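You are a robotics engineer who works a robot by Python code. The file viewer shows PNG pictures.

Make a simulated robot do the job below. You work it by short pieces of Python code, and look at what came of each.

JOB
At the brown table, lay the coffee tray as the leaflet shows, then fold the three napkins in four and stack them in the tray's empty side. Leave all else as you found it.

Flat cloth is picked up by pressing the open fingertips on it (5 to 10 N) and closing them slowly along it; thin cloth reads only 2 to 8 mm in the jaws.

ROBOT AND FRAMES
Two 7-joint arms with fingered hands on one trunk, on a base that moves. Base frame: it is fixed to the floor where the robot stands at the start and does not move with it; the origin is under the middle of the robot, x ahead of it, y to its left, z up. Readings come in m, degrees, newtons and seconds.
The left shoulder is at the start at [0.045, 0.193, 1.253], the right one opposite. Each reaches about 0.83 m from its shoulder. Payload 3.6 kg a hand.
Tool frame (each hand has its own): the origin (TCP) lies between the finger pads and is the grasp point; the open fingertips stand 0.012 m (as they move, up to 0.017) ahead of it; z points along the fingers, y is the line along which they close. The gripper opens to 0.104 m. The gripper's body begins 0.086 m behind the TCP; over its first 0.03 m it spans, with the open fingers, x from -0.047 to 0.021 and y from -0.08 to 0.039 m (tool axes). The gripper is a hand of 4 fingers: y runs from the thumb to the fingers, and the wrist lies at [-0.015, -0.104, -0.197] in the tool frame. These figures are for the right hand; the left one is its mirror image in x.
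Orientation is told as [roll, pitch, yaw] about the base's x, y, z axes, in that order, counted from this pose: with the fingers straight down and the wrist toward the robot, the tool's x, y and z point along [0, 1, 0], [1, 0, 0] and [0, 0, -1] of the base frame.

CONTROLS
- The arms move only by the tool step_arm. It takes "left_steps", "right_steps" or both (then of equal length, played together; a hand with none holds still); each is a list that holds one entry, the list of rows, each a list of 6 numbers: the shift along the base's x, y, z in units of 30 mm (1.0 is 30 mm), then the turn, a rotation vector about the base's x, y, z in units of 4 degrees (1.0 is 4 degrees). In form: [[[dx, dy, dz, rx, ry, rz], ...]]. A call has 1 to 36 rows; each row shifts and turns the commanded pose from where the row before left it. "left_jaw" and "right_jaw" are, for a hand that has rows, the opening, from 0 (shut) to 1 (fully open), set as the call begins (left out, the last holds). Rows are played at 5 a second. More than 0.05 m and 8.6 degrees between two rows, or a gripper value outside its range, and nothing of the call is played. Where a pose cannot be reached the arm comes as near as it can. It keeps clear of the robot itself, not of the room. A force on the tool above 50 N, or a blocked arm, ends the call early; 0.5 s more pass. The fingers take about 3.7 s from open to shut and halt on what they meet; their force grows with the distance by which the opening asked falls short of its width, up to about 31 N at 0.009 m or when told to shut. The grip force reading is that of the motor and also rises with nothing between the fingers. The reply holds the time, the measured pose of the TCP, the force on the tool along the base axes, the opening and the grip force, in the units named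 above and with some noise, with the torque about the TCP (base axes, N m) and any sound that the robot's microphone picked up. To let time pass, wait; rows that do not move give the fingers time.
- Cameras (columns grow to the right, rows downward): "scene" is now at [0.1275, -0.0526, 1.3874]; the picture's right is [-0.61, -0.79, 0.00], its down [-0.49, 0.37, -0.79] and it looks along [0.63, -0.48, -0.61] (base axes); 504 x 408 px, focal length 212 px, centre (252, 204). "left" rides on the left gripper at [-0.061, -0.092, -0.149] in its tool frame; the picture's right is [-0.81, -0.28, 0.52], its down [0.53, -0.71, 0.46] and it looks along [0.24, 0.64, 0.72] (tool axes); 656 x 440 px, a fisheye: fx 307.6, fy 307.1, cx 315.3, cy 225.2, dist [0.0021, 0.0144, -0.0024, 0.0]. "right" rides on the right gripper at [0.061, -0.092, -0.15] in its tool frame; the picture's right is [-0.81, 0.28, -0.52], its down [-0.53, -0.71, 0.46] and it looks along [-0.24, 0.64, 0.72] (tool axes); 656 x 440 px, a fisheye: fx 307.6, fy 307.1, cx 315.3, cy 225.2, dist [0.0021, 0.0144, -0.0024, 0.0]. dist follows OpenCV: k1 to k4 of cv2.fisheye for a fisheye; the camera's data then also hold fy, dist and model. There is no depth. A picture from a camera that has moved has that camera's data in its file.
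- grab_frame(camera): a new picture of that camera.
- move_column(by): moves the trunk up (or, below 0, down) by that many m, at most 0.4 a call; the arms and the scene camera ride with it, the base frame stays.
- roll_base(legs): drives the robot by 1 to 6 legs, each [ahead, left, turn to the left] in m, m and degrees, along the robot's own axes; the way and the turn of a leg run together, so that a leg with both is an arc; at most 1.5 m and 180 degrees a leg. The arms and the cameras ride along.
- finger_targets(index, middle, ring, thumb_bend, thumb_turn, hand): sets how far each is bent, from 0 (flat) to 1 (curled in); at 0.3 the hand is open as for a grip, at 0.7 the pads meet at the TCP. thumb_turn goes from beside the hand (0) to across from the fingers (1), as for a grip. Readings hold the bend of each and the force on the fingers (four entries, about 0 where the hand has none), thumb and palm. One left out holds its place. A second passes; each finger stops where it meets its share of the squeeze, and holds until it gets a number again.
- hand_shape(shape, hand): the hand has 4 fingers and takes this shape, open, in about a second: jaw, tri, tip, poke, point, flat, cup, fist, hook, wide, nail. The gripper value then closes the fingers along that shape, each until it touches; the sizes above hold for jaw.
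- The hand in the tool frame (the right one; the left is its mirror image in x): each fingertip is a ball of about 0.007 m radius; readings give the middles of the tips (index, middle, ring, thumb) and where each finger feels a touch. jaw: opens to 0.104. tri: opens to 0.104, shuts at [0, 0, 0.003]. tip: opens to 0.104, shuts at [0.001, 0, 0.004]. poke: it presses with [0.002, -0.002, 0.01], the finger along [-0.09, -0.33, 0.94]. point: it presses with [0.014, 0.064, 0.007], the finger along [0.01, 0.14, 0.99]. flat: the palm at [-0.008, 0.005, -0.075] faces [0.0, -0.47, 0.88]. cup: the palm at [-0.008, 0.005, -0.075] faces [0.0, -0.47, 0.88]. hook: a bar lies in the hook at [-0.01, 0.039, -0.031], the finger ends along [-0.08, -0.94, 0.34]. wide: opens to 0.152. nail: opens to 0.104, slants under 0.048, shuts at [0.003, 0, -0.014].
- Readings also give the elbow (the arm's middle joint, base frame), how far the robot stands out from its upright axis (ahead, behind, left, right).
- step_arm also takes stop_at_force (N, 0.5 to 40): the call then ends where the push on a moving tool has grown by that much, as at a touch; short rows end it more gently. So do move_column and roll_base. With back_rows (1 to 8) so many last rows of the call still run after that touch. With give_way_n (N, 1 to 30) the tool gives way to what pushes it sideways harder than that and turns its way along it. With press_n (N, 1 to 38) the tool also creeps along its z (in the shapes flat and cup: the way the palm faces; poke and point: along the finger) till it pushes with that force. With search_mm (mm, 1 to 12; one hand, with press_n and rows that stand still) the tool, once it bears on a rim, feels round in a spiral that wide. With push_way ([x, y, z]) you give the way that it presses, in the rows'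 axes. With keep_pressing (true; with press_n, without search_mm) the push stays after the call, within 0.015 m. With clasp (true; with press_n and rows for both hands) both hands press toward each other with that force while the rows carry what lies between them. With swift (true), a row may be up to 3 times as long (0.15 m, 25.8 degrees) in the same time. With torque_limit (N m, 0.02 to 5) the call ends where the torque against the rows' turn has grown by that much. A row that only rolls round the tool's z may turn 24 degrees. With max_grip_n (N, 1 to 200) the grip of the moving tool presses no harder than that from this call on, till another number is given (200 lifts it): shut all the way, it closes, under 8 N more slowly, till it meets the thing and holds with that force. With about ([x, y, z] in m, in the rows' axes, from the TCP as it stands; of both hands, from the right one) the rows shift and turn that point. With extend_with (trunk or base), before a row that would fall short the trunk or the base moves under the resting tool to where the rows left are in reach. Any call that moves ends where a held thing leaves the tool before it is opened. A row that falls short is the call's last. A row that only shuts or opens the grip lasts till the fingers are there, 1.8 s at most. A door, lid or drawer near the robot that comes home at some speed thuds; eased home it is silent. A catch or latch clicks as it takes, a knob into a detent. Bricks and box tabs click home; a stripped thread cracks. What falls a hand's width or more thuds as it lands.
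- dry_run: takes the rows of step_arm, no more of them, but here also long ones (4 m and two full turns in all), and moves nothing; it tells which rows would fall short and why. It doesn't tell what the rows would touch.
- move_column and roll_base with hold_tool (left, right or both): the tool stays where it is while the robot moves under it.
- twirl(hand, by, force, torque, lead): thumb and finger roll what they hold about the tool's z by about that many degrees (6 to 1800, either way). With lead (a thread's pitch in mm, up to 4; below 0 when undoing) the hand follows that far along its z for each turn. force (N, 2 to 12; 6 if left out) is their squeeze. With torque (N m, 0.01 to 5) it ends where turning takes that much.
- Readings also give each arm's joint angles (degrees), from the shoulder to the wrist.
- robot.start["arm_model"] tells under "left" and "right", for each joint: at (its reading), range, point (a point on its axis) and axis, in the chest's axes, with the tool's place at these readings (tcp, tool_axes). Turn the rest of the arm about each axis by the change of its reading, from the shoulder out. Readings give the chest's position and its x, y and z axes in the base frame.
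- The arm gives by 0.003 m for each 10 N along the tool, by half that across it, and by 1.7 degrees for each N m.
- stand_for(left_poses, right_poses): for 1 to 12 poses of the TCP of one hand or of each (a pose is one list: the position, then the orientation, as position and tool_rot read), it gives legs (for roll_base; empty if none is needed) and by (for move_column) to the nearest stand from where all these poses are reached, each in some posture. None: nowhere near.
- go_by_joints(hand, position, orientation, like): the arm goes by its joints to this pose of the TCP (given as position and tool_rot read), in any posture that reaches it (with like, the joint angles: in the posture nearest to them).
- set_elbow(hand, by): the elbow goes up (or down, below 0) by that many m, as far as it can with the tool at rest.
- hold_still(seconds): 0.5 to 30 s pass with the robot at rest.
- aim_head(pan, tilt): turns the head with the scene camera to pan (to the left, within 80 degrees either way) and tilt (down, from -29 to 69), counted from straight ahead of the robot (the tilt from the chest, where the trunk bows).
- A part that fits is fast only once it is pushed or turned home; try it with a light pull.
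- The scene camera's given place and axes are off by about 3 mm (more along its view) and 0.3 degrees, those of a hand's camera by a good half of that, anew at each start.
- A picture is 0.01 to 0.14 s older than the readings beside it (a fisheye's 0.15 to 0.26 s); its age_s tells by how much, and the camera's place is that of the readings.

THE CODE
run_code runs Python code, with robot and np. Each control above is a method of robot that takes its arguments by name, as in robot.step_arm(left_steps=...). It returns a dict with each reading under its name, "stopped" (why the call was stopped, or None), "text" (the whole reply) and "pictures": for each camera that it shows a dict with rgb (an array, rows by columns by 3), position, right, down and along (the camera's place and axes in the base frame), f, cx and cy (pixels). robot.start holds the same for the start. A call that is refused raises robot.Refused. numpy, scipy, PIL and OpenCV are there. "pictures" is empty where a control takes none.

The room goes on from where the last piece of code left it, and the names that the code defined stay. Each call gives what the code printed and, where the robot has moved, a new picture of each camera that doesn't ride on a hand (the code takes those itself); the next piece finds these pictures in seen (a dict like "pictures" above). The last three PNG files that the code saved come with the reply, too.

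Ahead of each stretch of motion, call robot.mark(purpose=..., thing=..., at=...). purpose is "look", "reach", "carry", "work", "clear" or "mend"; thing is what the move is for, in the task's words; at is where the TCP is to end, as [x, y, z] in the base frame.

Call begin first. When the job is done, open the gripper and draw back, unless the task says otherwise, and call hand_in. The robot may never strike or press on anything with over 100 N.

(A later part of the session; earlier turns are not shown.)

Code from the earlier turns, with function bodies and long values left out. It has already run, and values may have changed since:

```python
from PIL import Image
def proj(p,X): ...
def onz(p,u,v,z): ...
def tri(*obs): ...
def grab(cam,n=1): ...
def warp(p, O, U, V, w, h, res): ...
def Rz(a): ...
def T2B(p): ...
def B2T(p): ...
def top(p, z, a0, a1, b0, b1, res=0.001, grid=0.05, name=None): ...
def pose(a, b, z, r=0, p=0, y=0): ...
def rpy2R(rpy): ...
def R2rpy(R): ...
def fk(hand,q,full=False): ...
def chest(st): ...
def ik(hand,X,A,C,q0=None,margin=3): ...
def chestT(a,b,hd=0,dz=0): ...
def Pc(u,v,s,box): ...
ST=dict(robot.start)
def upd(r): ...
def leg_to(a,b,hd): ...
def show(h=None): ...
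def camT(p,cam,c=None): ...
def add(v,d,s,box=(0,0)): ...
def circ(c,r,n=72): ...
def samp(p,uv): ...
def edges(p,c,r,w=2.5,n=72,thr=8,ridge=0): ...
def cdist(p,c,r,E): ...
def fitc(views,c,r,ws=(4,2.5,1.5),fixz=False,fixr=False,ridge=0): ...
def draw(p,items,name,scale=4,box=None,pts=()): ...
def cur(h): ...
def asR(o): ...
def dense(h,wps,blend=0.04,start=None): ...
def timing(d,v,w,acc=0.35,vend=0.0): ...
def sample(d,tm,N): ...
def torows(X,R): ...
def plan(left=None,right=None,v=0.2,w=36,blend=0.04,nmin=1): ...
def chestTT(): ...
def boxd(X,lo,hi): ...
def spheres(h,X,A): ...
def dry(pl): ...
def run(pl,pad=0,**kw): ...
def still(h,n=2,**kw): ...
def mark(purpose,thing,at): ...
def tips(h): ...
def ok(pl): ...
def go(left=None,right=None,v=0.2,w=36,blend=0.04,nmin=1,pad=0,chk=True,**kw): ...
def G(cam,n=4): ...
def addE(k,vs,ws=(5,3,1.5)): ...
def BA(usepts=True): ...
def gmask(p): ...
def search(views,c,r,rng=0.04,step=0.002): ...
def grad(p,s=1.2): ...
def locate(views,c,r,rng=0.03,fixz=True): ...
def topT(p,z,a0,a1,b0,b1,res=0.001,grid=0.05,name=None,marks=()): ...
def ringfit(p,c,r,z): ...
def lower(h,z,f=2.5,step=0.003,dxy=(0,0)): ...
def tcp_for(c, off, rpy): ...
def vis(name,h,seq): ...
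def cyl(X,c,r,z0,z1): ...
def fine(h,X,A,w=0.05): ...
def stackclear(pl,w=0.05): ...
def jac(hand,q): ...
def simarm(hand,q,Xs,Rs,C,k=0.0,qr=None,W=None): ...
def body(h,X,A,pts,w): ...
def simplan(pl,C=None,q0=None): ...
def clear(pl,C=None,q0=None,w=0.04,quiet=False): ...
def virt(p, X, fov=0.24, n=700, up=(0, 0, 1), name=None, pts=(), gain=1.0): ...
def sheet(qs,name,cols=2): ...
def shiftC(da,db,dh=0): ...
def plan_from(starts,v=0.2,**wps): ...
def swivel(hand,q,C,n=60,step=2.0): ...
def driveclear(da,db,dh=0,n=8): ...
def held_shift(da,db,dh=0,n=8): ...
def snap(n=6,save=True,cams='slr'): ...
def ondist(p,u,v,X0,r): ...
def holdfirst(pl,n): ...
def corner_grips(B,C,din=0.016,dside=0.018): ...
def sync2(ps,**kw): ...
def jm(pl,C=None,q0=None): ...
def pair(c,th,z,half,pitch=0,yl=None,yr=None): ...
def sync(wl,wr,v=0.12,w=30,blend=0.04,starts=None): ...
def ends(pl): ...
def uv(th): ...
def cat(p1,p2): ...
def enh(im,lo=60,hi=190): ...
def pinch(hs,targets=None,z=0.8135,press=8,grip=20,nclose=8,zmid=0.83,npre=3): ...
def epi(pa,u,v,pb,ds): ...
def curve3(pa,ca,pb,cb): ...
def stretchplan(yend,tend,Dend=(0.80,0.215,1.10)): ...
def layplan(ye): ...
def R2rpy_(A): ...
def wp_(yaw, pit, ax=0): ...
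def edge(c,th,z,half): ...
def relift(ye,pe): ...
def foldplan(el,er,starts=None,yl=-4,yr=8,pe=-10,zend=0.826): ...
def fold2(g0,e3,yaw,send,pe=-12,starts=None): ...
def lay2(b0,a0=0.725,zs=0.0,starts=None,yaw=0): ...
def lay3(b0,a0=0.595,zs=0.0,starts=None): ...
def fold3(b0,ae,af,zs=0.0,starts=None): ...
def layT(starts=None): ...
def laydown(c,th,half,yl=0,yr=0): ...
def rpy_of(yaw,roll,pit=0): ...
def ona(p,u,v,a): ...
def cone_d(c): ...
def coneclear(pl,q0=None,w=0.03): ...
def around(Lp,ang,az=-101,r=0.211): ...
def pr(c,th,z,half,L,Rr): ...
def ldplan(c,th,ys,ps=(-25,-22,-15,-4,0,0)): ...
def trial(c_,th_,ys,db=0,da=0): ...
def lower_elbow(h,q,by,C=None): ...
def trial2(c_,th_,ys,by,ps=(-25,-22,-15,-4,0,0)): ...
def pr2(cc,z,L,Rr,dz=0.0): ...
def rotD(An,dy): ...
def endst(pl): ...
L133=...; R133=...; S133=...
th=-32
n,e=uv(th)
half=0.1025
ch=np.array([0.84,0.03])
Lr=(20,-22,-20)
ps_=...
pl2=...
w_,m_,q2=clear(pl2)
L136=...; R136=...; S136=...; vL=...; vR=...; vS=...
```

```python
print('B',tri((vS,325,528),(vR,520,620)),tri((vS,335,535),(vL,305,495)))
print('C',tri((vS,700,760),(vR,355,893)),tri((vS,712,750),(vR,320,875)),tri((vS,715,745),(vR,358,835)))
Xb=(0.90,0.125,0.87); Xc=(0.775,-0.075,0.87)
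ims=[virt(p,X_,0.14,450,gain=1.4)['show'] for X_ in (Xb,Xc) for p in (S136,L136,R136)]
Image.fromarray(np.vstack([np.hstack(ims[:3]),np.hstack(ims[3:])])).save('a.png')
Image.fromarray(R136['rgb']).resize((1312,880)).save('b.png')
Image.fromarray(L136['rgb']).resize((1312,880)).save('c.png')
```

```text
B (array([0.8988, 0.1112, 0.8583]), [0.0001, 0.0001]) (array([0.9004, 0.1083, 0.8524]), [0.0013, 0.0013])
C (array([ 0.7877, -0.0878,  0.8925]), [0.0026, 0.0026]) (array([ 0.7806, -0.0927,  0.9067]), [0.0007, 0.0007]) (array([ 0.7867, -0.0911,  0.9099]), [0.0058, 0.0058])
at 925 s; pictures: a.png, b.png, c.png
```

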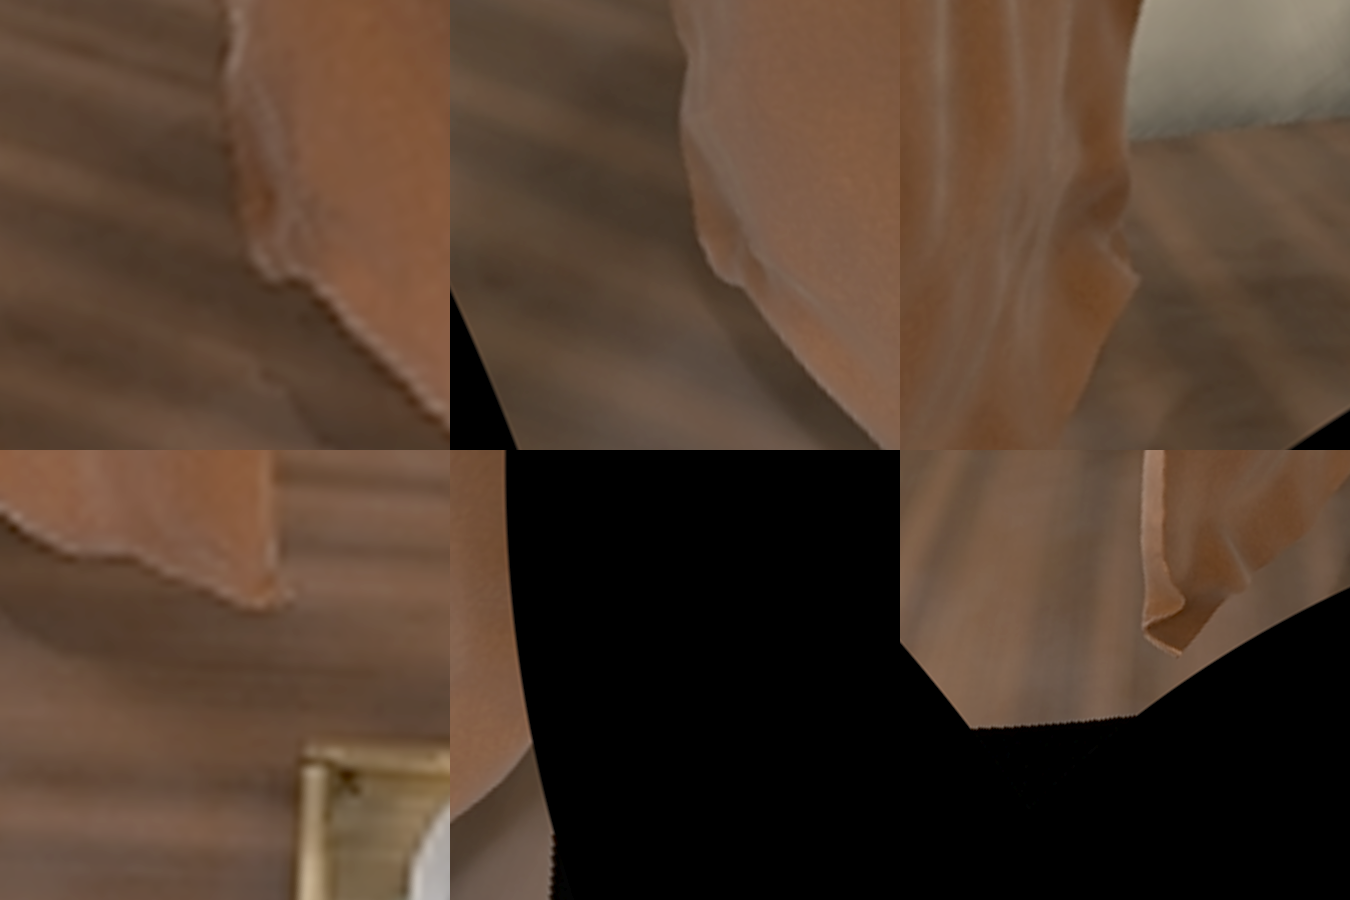

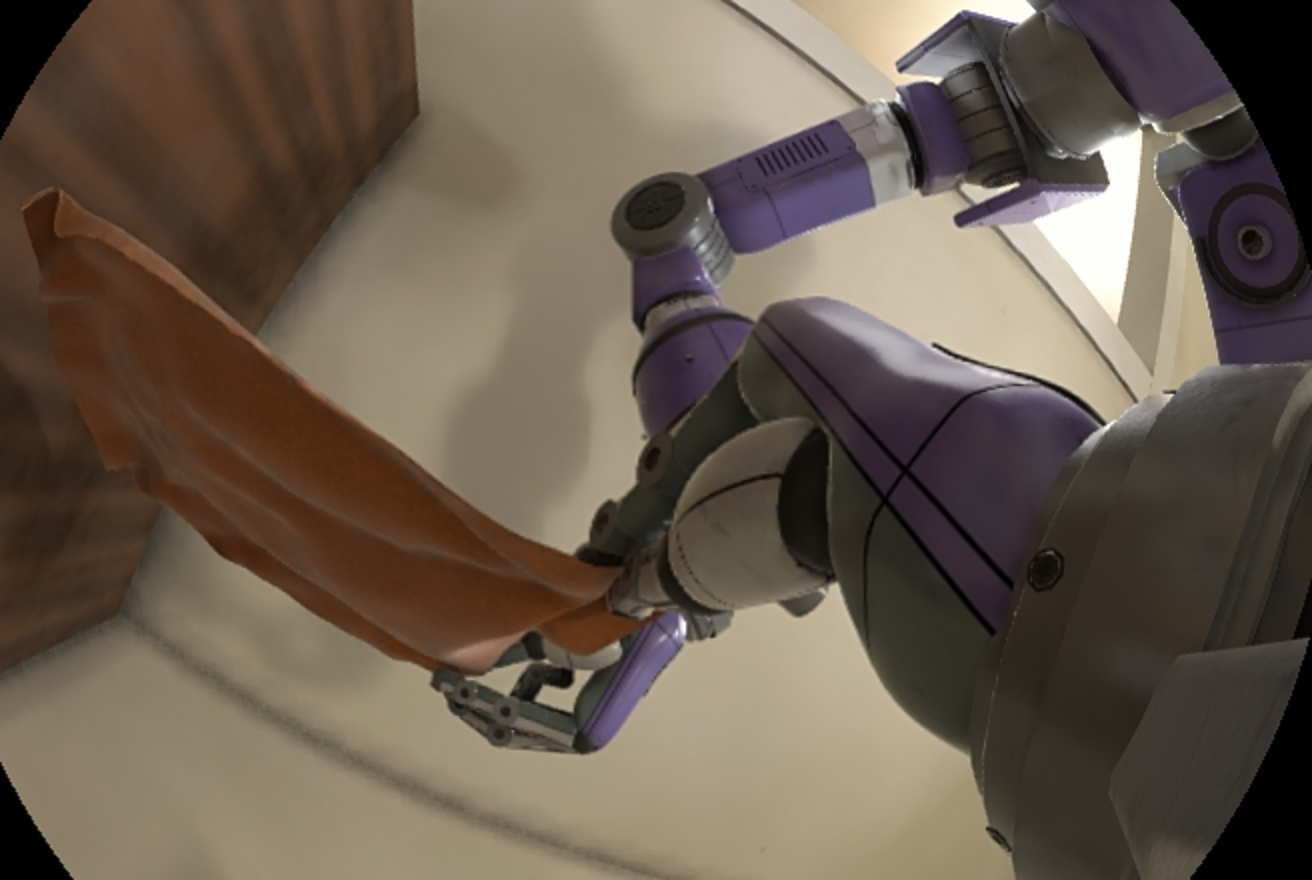

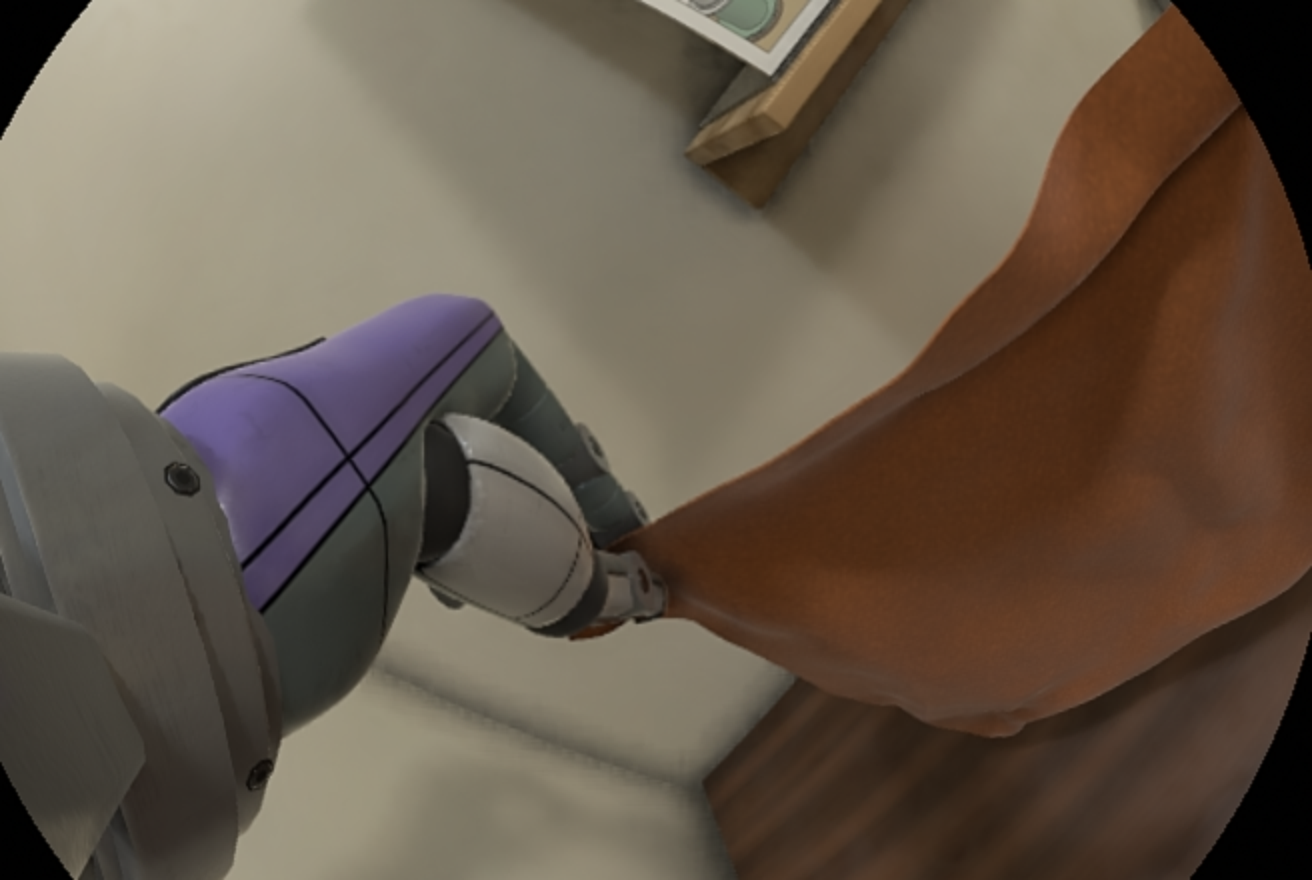

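```python
A133=np.array([0.7445,0.0546,1.165]); A136=cur('right')[0]
v1=virt(L133,A133,0.14,600,gain=1.4,pts=[A133]); v2=virt(S133,A133,0.14,600,gain=1.4,pts=[A133]); v3=virt(S136,A136,0.14,600,gain=1.4,pts=[A136])
v4=virt(R136,A136,0.14,600,gain=1.4,pts=[A136]); v5=virt(R133,A133,0.14,600,gain=1.4,pts=[A133]); 
Dl=cur('left')[0]; v6=virt(L136,Dl,0.14,600,gain=1.4,pts=[Dl])
Image.fromarray(np.vstack([np.hstack([v1['show'],v2['show'],v5['show']]),np.hstack([v3['show'],v4['show'],v6['show']])])).save('a.png')
```

```text
at 925 s; pictures: a.png
```

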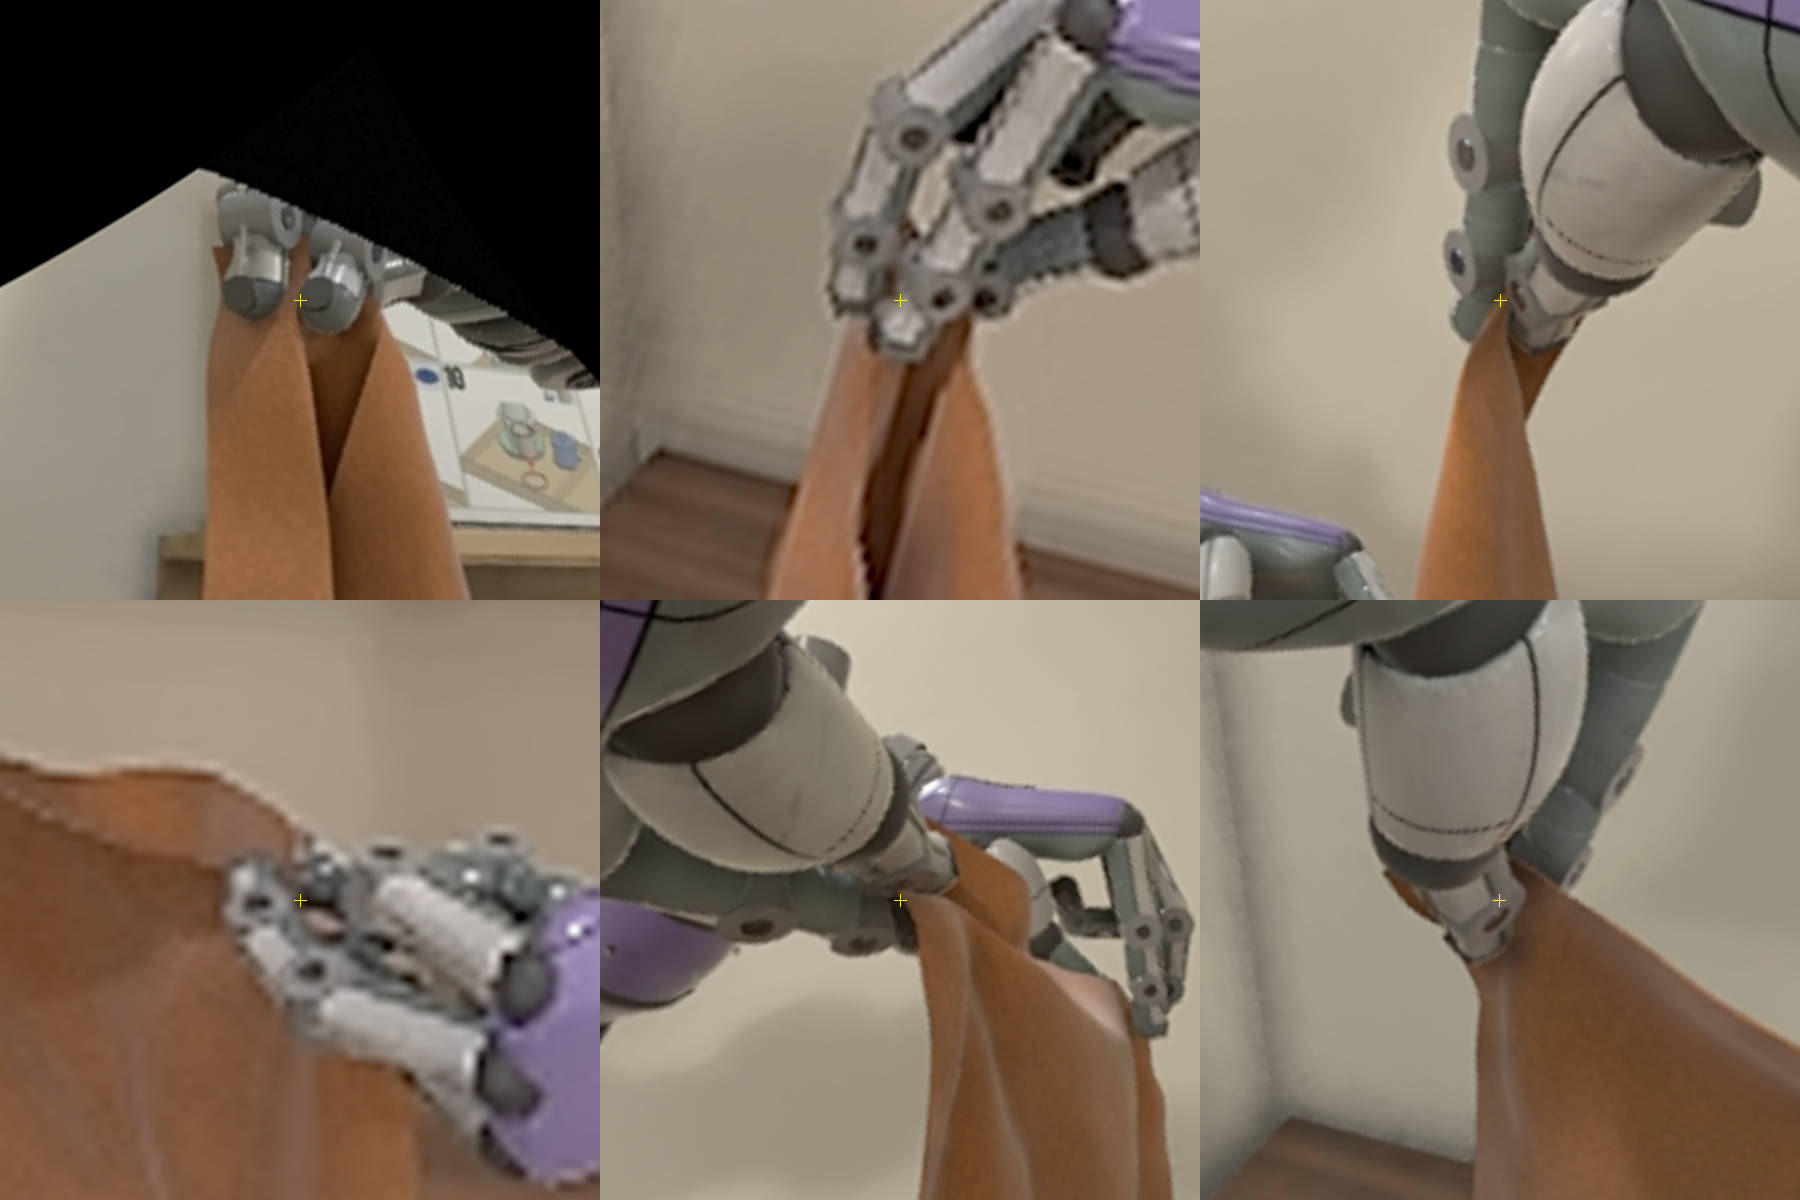

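```python
Xc=(0.79,-0.075,0.895)
a1=virt(S136,Xc,0.12,900,gain=1.5); a2=virt(R136,Xc,0.12,900,gain=1.5)
Image.fromarray(np.hstack([a1['show'],a2['show']])).save('a.png')
# bottom edge from the left camera against the scene camera
vL=virt(L136,(*ch,0.98),0.36,900); vS=virt(S136,(*ch,0.98),0.36,900)
E=curve3(vL,[(330,497),(400,520),(480,535),(540,557),(580,562)],vS,[(335,535),(360,540),(420,595),(490,640),(550,688),(600,698),(690,758)])
print(((E[:,:2]-ch)@e).round(3),((E[:,:2]-ch)@n).round(3))
```

```text
(330, 497) [352. 538.] [0.8867 0.0926 0.868 ] [0.0001, 0.0001]
(400, 520) [409. 585.] [0.8591 0.0549 0.8746] [0.0001, 0.0001]
(480, 535) [487. 638.] [0.8393 0.0126 0.8733] [0.0001, 0.0001]
(540, 557) [533. 674.] [ 0.8155 -0.0138  0.8845] [0.0, 0.0]
(580, 562) [571. 692.] [ 0.8062 -0.0319  0.8899] [0.0, 0.0]
[ 0.078  0.031 -0.015 -0.05  -0.07 ] [0.006 0.003 0.009 0.002 0.004]
at 925 s; pictures: a.png
```

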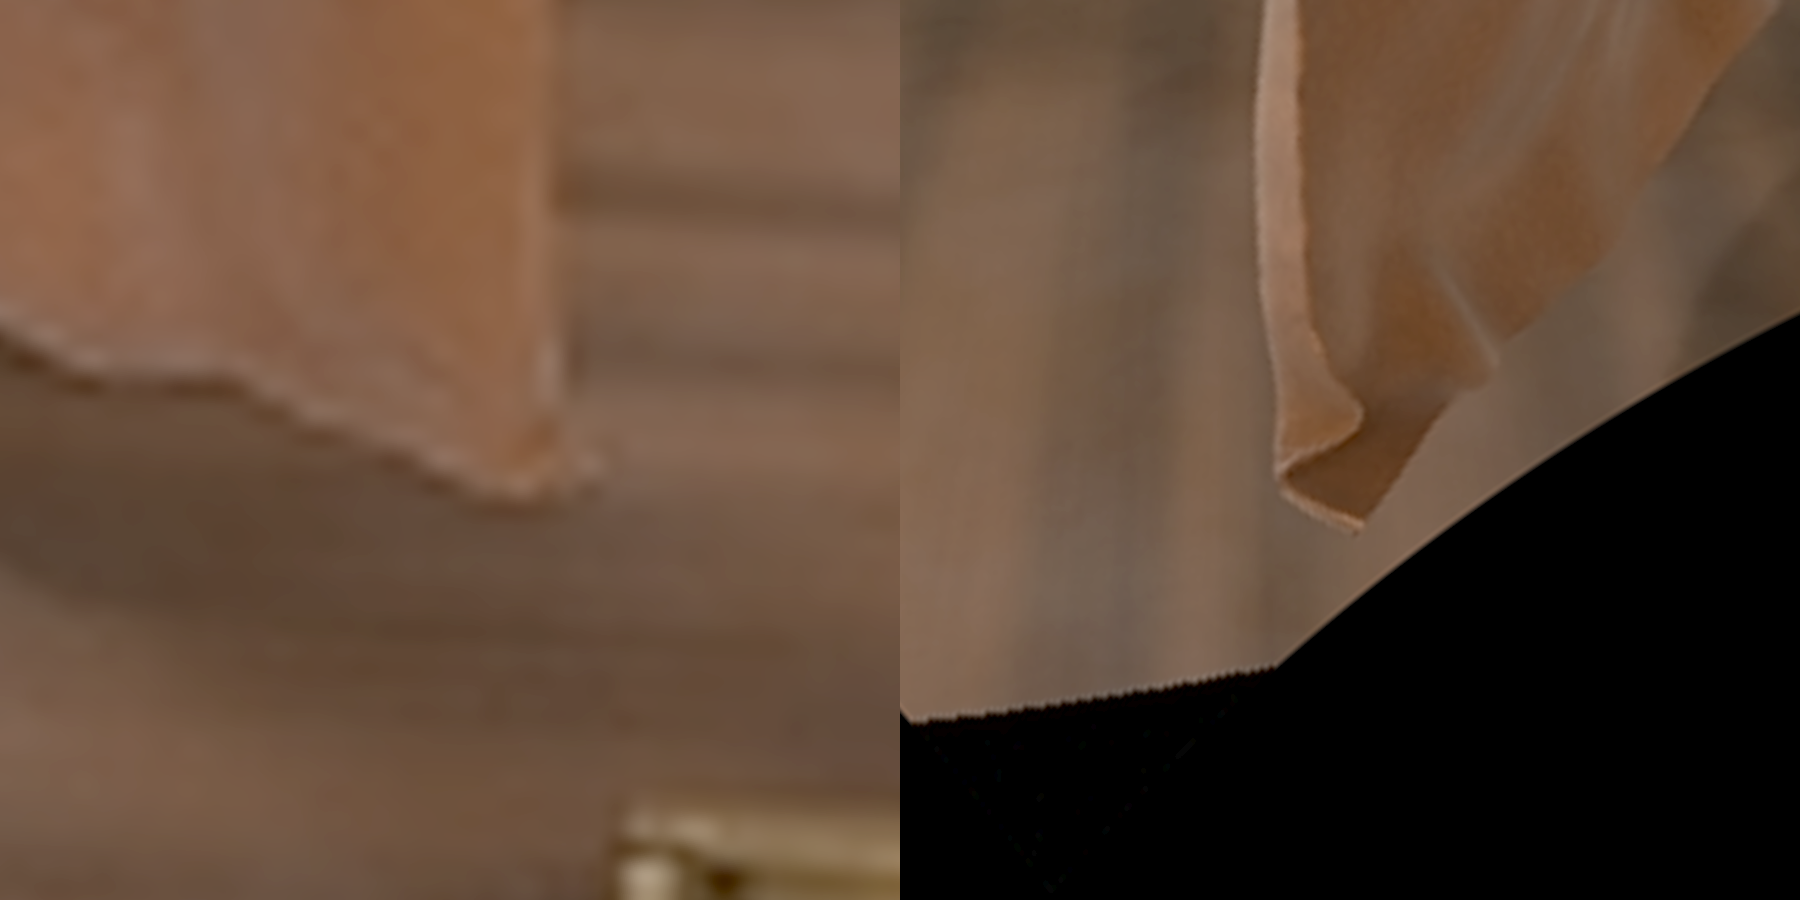

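```python
def foldplan(c,th,Ls,Rs,half=0.1025):
    n,e=uv(th); c=np.array(c); offs=[(0.012,1.075),(0.005,1.04),(-0.06,1.0),(-0.145,0.905),(-0.125,0.88),(-0.07,0.855),(-0.014,0.824)]
    out=[]
    for (o,z),L,R in zip(offs,Ls,Rs):
        k=np.clip((z-0.824)/0.1,0,1)
        out.append((((*(c+n*(o+0.006*(1-k))+e*half),z+0.006*k),L),((*(c+n*(o-0.008*(1-k))-e*half),z-0.012*k),R)))
    return out
Ls=[(20,-22,-20),(20,-22,-20),(20,-18,-18),(20,-8,-12),(18,-4,-14),(16,0,-18),(14,5,-24)]
for c,th in [((0.85,0.075),-30),((0.86,0.06),-30),((0.87,0.07),-28)]:
  for Rs in ([(-88,0,150),(-86,5,150),(-78,22,150),(-60,18,140),(-52,5,125),(-40,-8,92),(-27,-10,63)],):
    ps_=foldplan(c,th,Ls,Rs); print('=====',c,th)
    for by in (-0.04,-0.06):
        q1,el=lower_elbow('left',ST['left_joint angles'],by); print(by,q1.round(),el.round(3))
        pl=sync2(ps_); w_,m_,q=clear(pl,q0={'left':q1})
```

```text
===== (0.85, 0.075) -30
-0.04 [ 59.  25. -17. 105.  18. -76.   0.] [0.514 0.22  1.056]
left 29 rows; near: {} jmargin 34 (j4 row 12) end el [0.51 0.2  1.04] q [ 58.  21. -24.  60.  28. -58. -21.]
right 29 rows; near: {'set': (-0.019, 10, 'hand')} jmargin 21 (j3 row 13) end el [ 0.57 -0.34  1.1 ] q [  79.   15. -102.   85.    5.  -41.   44.]
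-0.06 [ 57.  15.  -8. 105.  12. -79. -11.] [0.517 0.174 1.036]
left 29 rows; near: {} jmargin 34 (j4 row 12) end el [0.51 0.17 1.03] q [ 56.  15. -11.  60.  21. -60. -28.]
right 29 rows; near: {'set': (-0.019, 10, 'hand')} jmargin 21 (j3 row 13) end el [ 0.57 -0.34  1.1 ] q [  79.   15. -102.   85.    5.  -41.   44.]
===== (0.86, 0.06) -30
-0.04 [ 59.  25. -17. 105.  18. -76.   0.] [0.514 0.22  1.056]
left 29 rows; near: {} jmargin 35 (j4 row 12) end el [0.52 0.19 1.05] q [ 60.  19. -25.  56.  27. -57. -20.]
right 29 rows; near: {'set': (-0.023, 11, 'hand')} jmargin 21 (j3 row 13) end el [ 0.58 -0.35  1.1 ] q [  80.   17. -103.   85.    5.  -38.   44.]
-0.06 [ 57.  15.  -8. 105.  12. -79. -11.] [0.517 0.174 1.036]
left 29 rows; near: {} jmargin 35 (j4 row 12) end el [0.52 0.16 1.04] q [ 58.  13. -13.  56.  19. -59. -27.]
right 29 rows; near: {'set': (-0.023, 11, 'hand')} jmargin 21 (j3 row 13) end el [ 0.58 -0.35  1.1 ] q [  80.   17. -103.   85.    5.  -38.   44.]
===== (0.87, 0.07) -28
-0.04 [ 59.  25. -17. 105.  18. -76.   0.] [0.514 0.22  1.056]
left 30 rows; near: {} jmargin 36 (j4 row 13) end el [0.53 0.19 1.05] q [ 62.  19. -24.  52.  28. -55. -23.]
right 30 rows; near: {'set': (-0.022, 13, 'hand')} jmargin 21 (j3 row 14) end el [ 0.58 -0.34  1.11] q [  81.   15. -103.   81.    7.  -36.   44.]
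-0.06 [ 57.  15.  -8. 105.  12. -79. -11.] [0.517 0.174 1.036]
left 30 rows; near: {} jmargin 36 (j4 row 13) end el [0.53 0.16 1.05] q [ 60.  14. -12.  52.  21. -58. -29.]
right 30 rows; near: {'set': (-0.022, 13, 'hand')} jmargin 21 (j3 row 14) end el [ 0.58 -0.34  1.11] q [  81.   15. -103.   81.    7.  -36.   44.]
at 925 s; pictures: none, as the robot has not moved
```

```python
q1,el=lower_elbow('left',ST['left_joint angles'],-0.06)
for c,th in [((0.85,0.11),-30),((0.85,0.125),-30),((0.86,0.11),-35),((0.90,0.10),-35)]:
  for Rs in ([(-88,0,150),(-84,8,150),(-70,25,148),(-52,18,135),(-46,5,120),(-38,-8,90),(-27,-10,63)],):
    ps_=foldplan(c,th,Ls,Rs); print('=====',c,th,np.round(ps_[3][0][0],3))
    pl=sync2(ps_); w_,m_,q=clear(pl,q0={'left':q1})
```

```text
===== (0.85, 0.11) -30 [0.777 0.271 0.91 ]
left 30 rows; near: {} jmargin 36 (j6 row 0) end el [0.51 0.19 1.04] q [ 57.  18.  -9.  57.  24. -59. -33.]
right 30 rows; near: {'set': (0.025, 12, 'hand')} jmargin 13 (j3 row 15) end el [ 0.59 -0.3   1.12] q [  84.    8. -110.   80.    6.  -41.   53.]
arms apart 0.049 (23, 'hand', 'fing')
===== (0.85, 0.125) -30 [0.777 0.286 0.91 ]
left 30 rows; near: {} jmargin 36 (j6 row 0) end el [0.51 0.19 1.04] q [ 57.  19.  -8.  55.  25. -59. -35.]
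right 30 rows; near: {'set': (0.031, 30, 'fore')} jmargin 14 (j3 row 16) end el [ 0.59 -0.29  1.12] q [  84.    5. -109.   78.    7.  -41.   52.]
arms apart 0.049 (23, 'hand', 'fing')
===== (0.86, 0.11) -35 [0.801 0.276 0.91 ]
left 30 rows; near: {} jmargin 36 (j6 row 0) end el [0.53 0.18 1.05] q [ 62.  16. -10.  49.  24. -56. -34.]
right 30 rows; near: {'set': (0.028, 30, 'fore')} jmargin 14 (j3 row 15) end el [ 0.59 -0.3   1.12] q [  85.    6. -110.   78.    6.  -40.   53.]
arms apart 0.044 (24, 'hand', 'fing')
===== (0.9, 0.1) -35 [0.841 0.266 0.91 ]
left 30 rows; near: {} jmargin 19 (j4 row 29) end el [0.58 0.15 1.11] q [ 75.  12. -14.  25.  25. -46. -38.]
right 30 rows; near: {'set': (0.018, 29, 'fore')} jmargin 14 (j3 row 16) end el [ 0.6  -0.29  1.13] q [  88.    4. -113.   70.   10.  -32.   54.]
arms apart 0.044 (24, 'hand', 'fing')
at 925 s; pictures: none, as the robot has not moved
```

```python
c=np.array([0.84,0.118]); th=-30; n,e=uv(th); half=0.104
Rs=[(-88,0,150),(-84,8,150),(-70,25,148),(-52,18,135),(-46,5,120),(-38,-8,90),(-27,-10,63)]
ps_=foldplan(c,th,Ls,Rs,half)
mark('work','orange napkin, first fold',ps_[4][1][0])
upd(robot.set_elbow(hand='left',by=-0.055)); show('left')
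pl=sync2(ps_[:5],v=0.075,w=22); w_,m_,q=clear(pl)
plf=sync2(ps_[5:],v=0.075,w=22,starts=endst(pl)); clear(plf,q0=q)
print(np.linalg.norm(pl['left'][0]-pl['right'][0],axis=1).round(3))
if ok(pl) and w_>0.018:
    run(pl,pad=0); show('left'); show('right')
    S137,L137,R137=snap(137,save=False)
    X=(*(c-n*0.07),0.82)
    vL=virt(L137,X,0.36,900,gain=1.3); vS=virt(S137,X,0.36,900,gain=1.3); vR=virt(R137,X,0.36,900,gain=1.3)
    Image.fromarray(np.hstack([vL['show'],vS['show']])).save('a.png'); Image.fromarray(vR['show']).save('b.png')
```

```text
left T [0.8945 0.1177 1.0995] [ 20.2 -21.9 -19.9] w 0.0 gf 15.8 F [ 0.2 -0.2  0. ] ff [0.0, 0.0, 0.0, 0.0, 0.1, 0.1] el [0.516 0.194 1.043] q [58.1, 19.7, -11.9, 104.9, 14.9, -77.8, -6.2]
base [ 0.261  -0.0961] -0.1 chest [ 0.2892 -0.0982  1.2607] t 926.2 stop None
left 29 rows; near: {} jmargin 35 (j4 row 21) end el [0.38 0.26 1.  ] q [ 29.  32.   1. 100.  24. -66. -15.]
right 29 rows; near: {'set': (0.03, 17, 'hand')} jmargin 14 (j3 row 23) end el [ 0.62 -0.28  1.21] q [ 103.    3. -127.   96.   -2.  -21.   31.]
left 16 rows; near: {} jmargin 44 (j4 row 0) end el [0.5  0.2  1.03] q [ 55.  22. -13.  60.  28. -59. -30.]
right 16 rows; near: {'set': (0.03, 16, 'fore')} jmargin 20 (j3 row 0) end el [ 0.59 -0.3   1.11] q [  83.    7. -108.   82.    5.  -43.   52.]
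[0.206 0.206 0.206 0.207 0.207 0.208 0.208 0.209 0.209 0.209 0.209 0.209 0.209 0.209 0.209 0.209 0.209 0.209 0.209 0.209 0.209 0.209 0.209 0.209
 0.208 0.208 0.208 0.208 0.208 0.208]
["left joints allow a turn about the tool's z of: [170.0, -60.0]", "right joints allow a turn about the tool's z of: [130.0, -30.0]"]
left T [0.7857 0.2691 0.8842] [ 18.   -4.1 -14.1] w 0.0 gf 16.0 F [-0.2 -0.2  0. ] ff [0.0, 0.0, 0.1, 0.0, 0.1, 0.0] el [0.379 0.26  0.998] q [28.4, 31.9, 1.0, 100.5, 24.5, -65.3, -14.4]
base [ 0.261  -0.0961] -0.1 chest [ 0.2891 -0.0984  1.261 ] t 932.8 stop None
right T [0.6769 0.0921 0.8733] [-46.2   5.2 120.2] w 0.0 gf 15.6 F [ 0.4  0.1 -0.2] ff [0.0, 0.0, 0.0, 0.0, 0.1, 0.0] el [ 0.618 -0.286  1.202] q [102.5, 3.4, -126.5, 96.2, -0.2, -20.4, 28.3]
base [ 0.261  -0.0961] -0.1 chest [ 0.2891 -0.0984  1.261 ] t 932.8 stop None
at 933 s; pictures: scene, a.png, b.png
```

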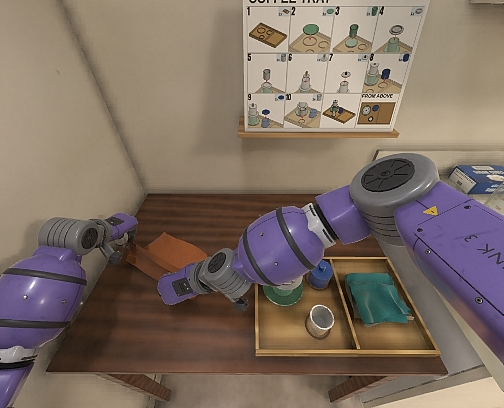

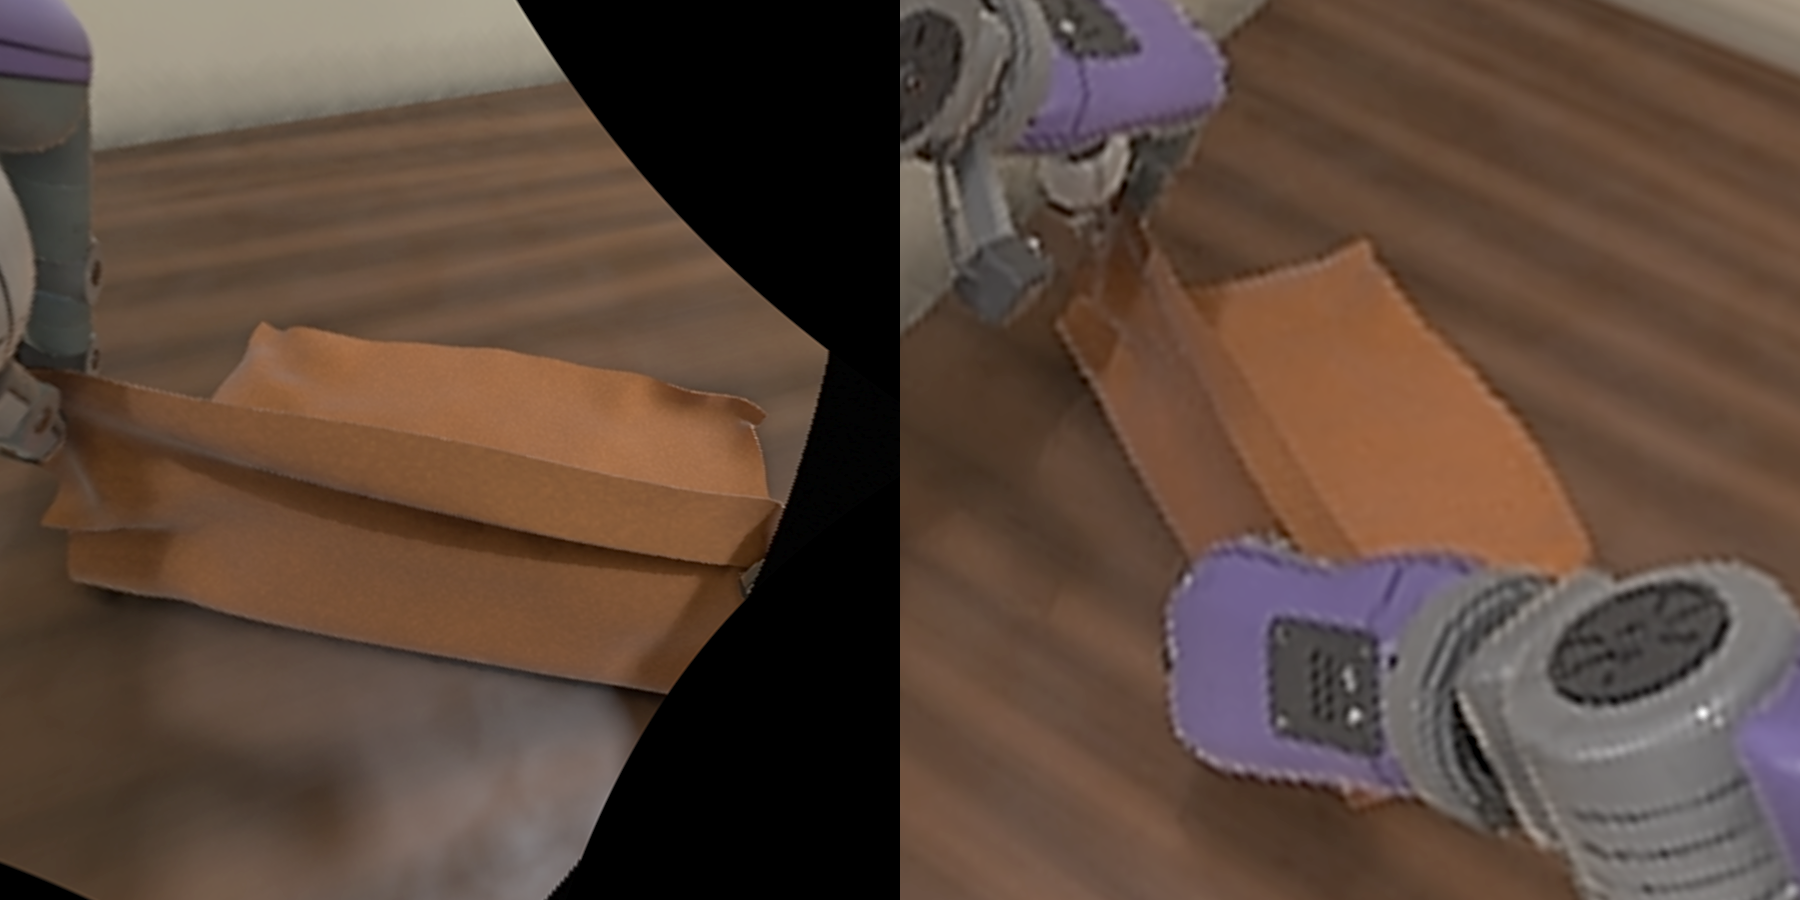

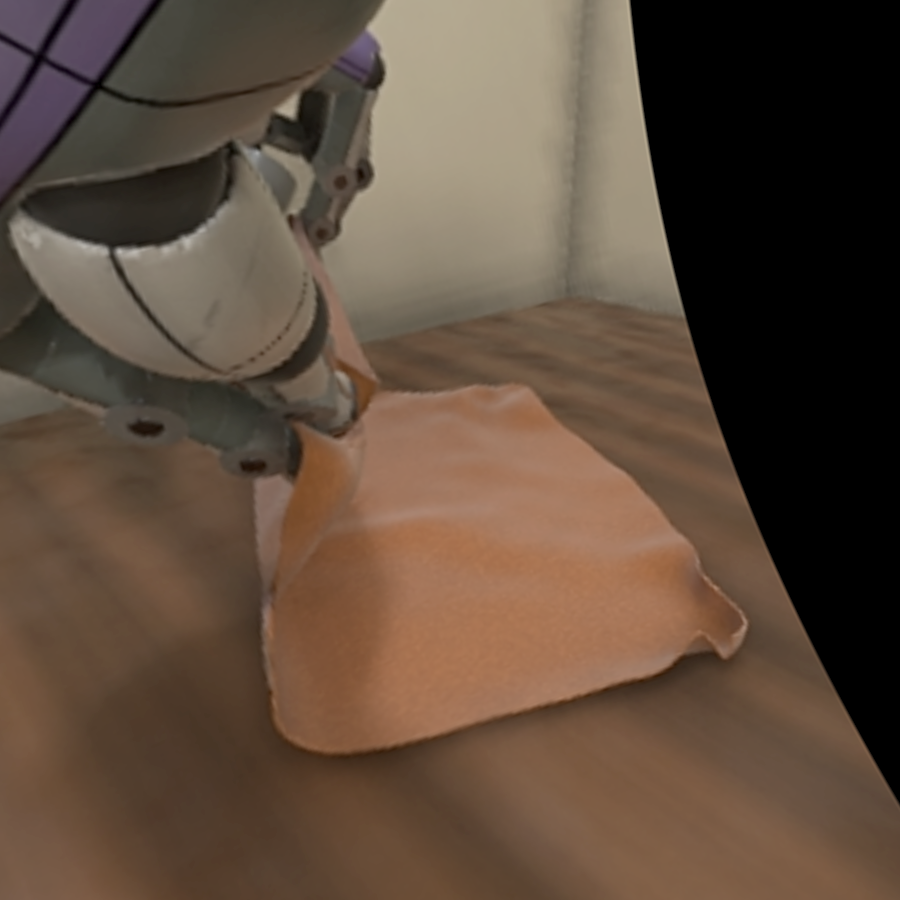

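```python
def ne(X): X=np.asarray(X); return np.array([(X[:2]-c)@n,(X[:2]-c)@e,X[2] if len(X)>2 else 0]).round(4)
for nm,obs in [('B',[(vL,264,323),(vS,465,240)]),('B2',[(vL,295,327),(vR,515,385)]),('C',[(vL,767,412),(vR,747,622)]),('C2',[(vL,755,424),(vR,726,658)])]:
    X,r_=tri(*obs); print(nm,X.round(4),r_,ne(X))
for nm,p,pts in [('L far',vL,[(295,329),(400,345),(500,350),(600,368),(700,393),(750,430),(765,490),(215,400),(245,355)]),('S',vS,[(465,245),(520,320),(620,420),(690,555),(420,272),(300,292),(460,808)]),('R',vR,[(726,658),(660,675),(500,718),(340,755),(690,560),(620,470),(530,392),(400,392)])]:
    print(nm,[ne(onz(p,u,v,0.804))[:2].round(3).tolist() for u,v in pts])
print('TCP',ne(cur('left')[0]),ne(cur('right')[0]))
# top hem
vLc=vL
print(tri((vL,778,502),(vR,378,385)))
print(ne(tri((vL,778,502),(vR,378,385))[0]))
```

```text
B [0.8885 0.2174 0.8107] [0.0011, 0.0011] [-0.0077  0.1103  0.8107]
B2 [0.8713 0.2026 0.8156] [0.0017, 0.0017] [-0.0152  0.0889  0.8156]
C [0.7606 0.0167 0.8182] [0.0018, 0.0018] [-0.0181 -0.1274  0.8182]
C2 [0.7595 0.0185 0.8079] [0.0006, 0.0006] [-0.02   -0.1264  0.8079]
L far [[-0.003, 0.096], [-0.002, 0.041], [0.005, -0.009], [0.004, -0.058], [-0.002, -0.105], [-0.02, -0.126], [-0.051, -0.13], [-0.056, 0.115], [-0.026, 0.114]]
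S [[-0.005, 0.115], [-0.005, 0.063], [0.006, -0.006], [-0.003, -0.078], [-0.031, 0.109], [-0.084, 0.121], [-0.134, -0.136]]
R [[-0.018, -0.122], [-0.039, -0.125], [-0.085, -0.132], [-0.126, -0.136], [-0.002, -0.073], [0.004, -0.0], [-0.003, 0.105], [-0.072, 0.12]]
TCP [-0.1226  0.1037  0.8842] [-0.1283 -0.1039  0.8733]
(array([0.7003, 0.0922, 0.8804]), [0.0001, 0.0001])
[-0.1081 -0.0922  0.8804]
at 933 s; pictures: none, as the robot has not moved
```

```python
P=lambda a,b,z: (*(c+n*a+e*b),z)
wl=[(P(-0.066,0.099,0.857),Ls[5]),(P(-0.013,0.095,0.824),Ls[6])]
wr=[(P(-0.078,-0.107,0.851),Rs[5]),(P(-0.029,-0.107,0.824),Rs[6])]
pl=sync(wl,wr,v=0.06,w=22); w_,m_,q=clear(pl)
if ok(pl) and w_>0.018:
    mark('work','orange napkin, first fold',wr[-1][0])
    run(pl,pad=1); show('left'); show('right')
    S138,L138,R138=snap(138,save=False)
    X=(*(c-n*0.06),0.81)
    vL=virt(L138,X,0.34,900,gain=1.3); vS=virt(S138,X,0.34,900,gain=1.3); vR=virt(R138,X,0.34,900,gain=1.3)
    Image.fromarray(np.hstack([vL['show'],vS['show']])).save('a.png'); Image.fromarray(R138['rgb']).resize((1312,880)).save('b.png')
```

```text
left 16 rows; near: {} jmargin 43 (j4 row 0) end el [0.49 0.21 1.03] q [ 53.  22. -13.  64.  27. -61. -28.]
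right 16 rows; near: {'set': (0.031, 16, 'fore')} jmargin 20 (j3 row 0) end el [ 0.58 -0.31  1.1 ] q [  81.    8. -106.   83.    4.  -45.   50.]
arms apart 0.05 (7, 'hand', 'fing')
["left joints allow a turn about the tool's z of: [40.0, -100.0]", "right joints allow a turn about the tool's z of: [90.0, -40.0]"]
left T [0.8769 0.2063 0.8238] [ 14.    4.7 -24. ] w 0.0 gf 16.4 F [-0.1 -0.6  0.1] ff [0.0, 0.1, 0.1, 0.0, 0.1, 0.1] el [0.494 0.206 1.029] q [52.9, 22.1, -13.5, 63.8, 27.6, -60.0, -28.3]
base [ 0.261  -0.0961] -0.1 chest [ 0.2889 -0.0983  1.2613] t 936.5 stop None
right T [0.7614 0.0401 0.8244] [-26.8  -9.9  63.2] w 0.0 gf 15.9 F [ 0.4  0.5 -0.2] ff [0.1, 0.0, 0.1, 0.0, 0.0, 0.0] el [ 0.58  -0.307  1.1  ] q [80.6, 8.2, -105.2, 83.2, 4.8, -44.3, 48.3]
base [ 0.261  -0.0961] -0.1 chest [ 0.2889 -0.0983  1.2613] t 936.5 stop None
at 936 s; pictures: scene, a.png, b.png
```

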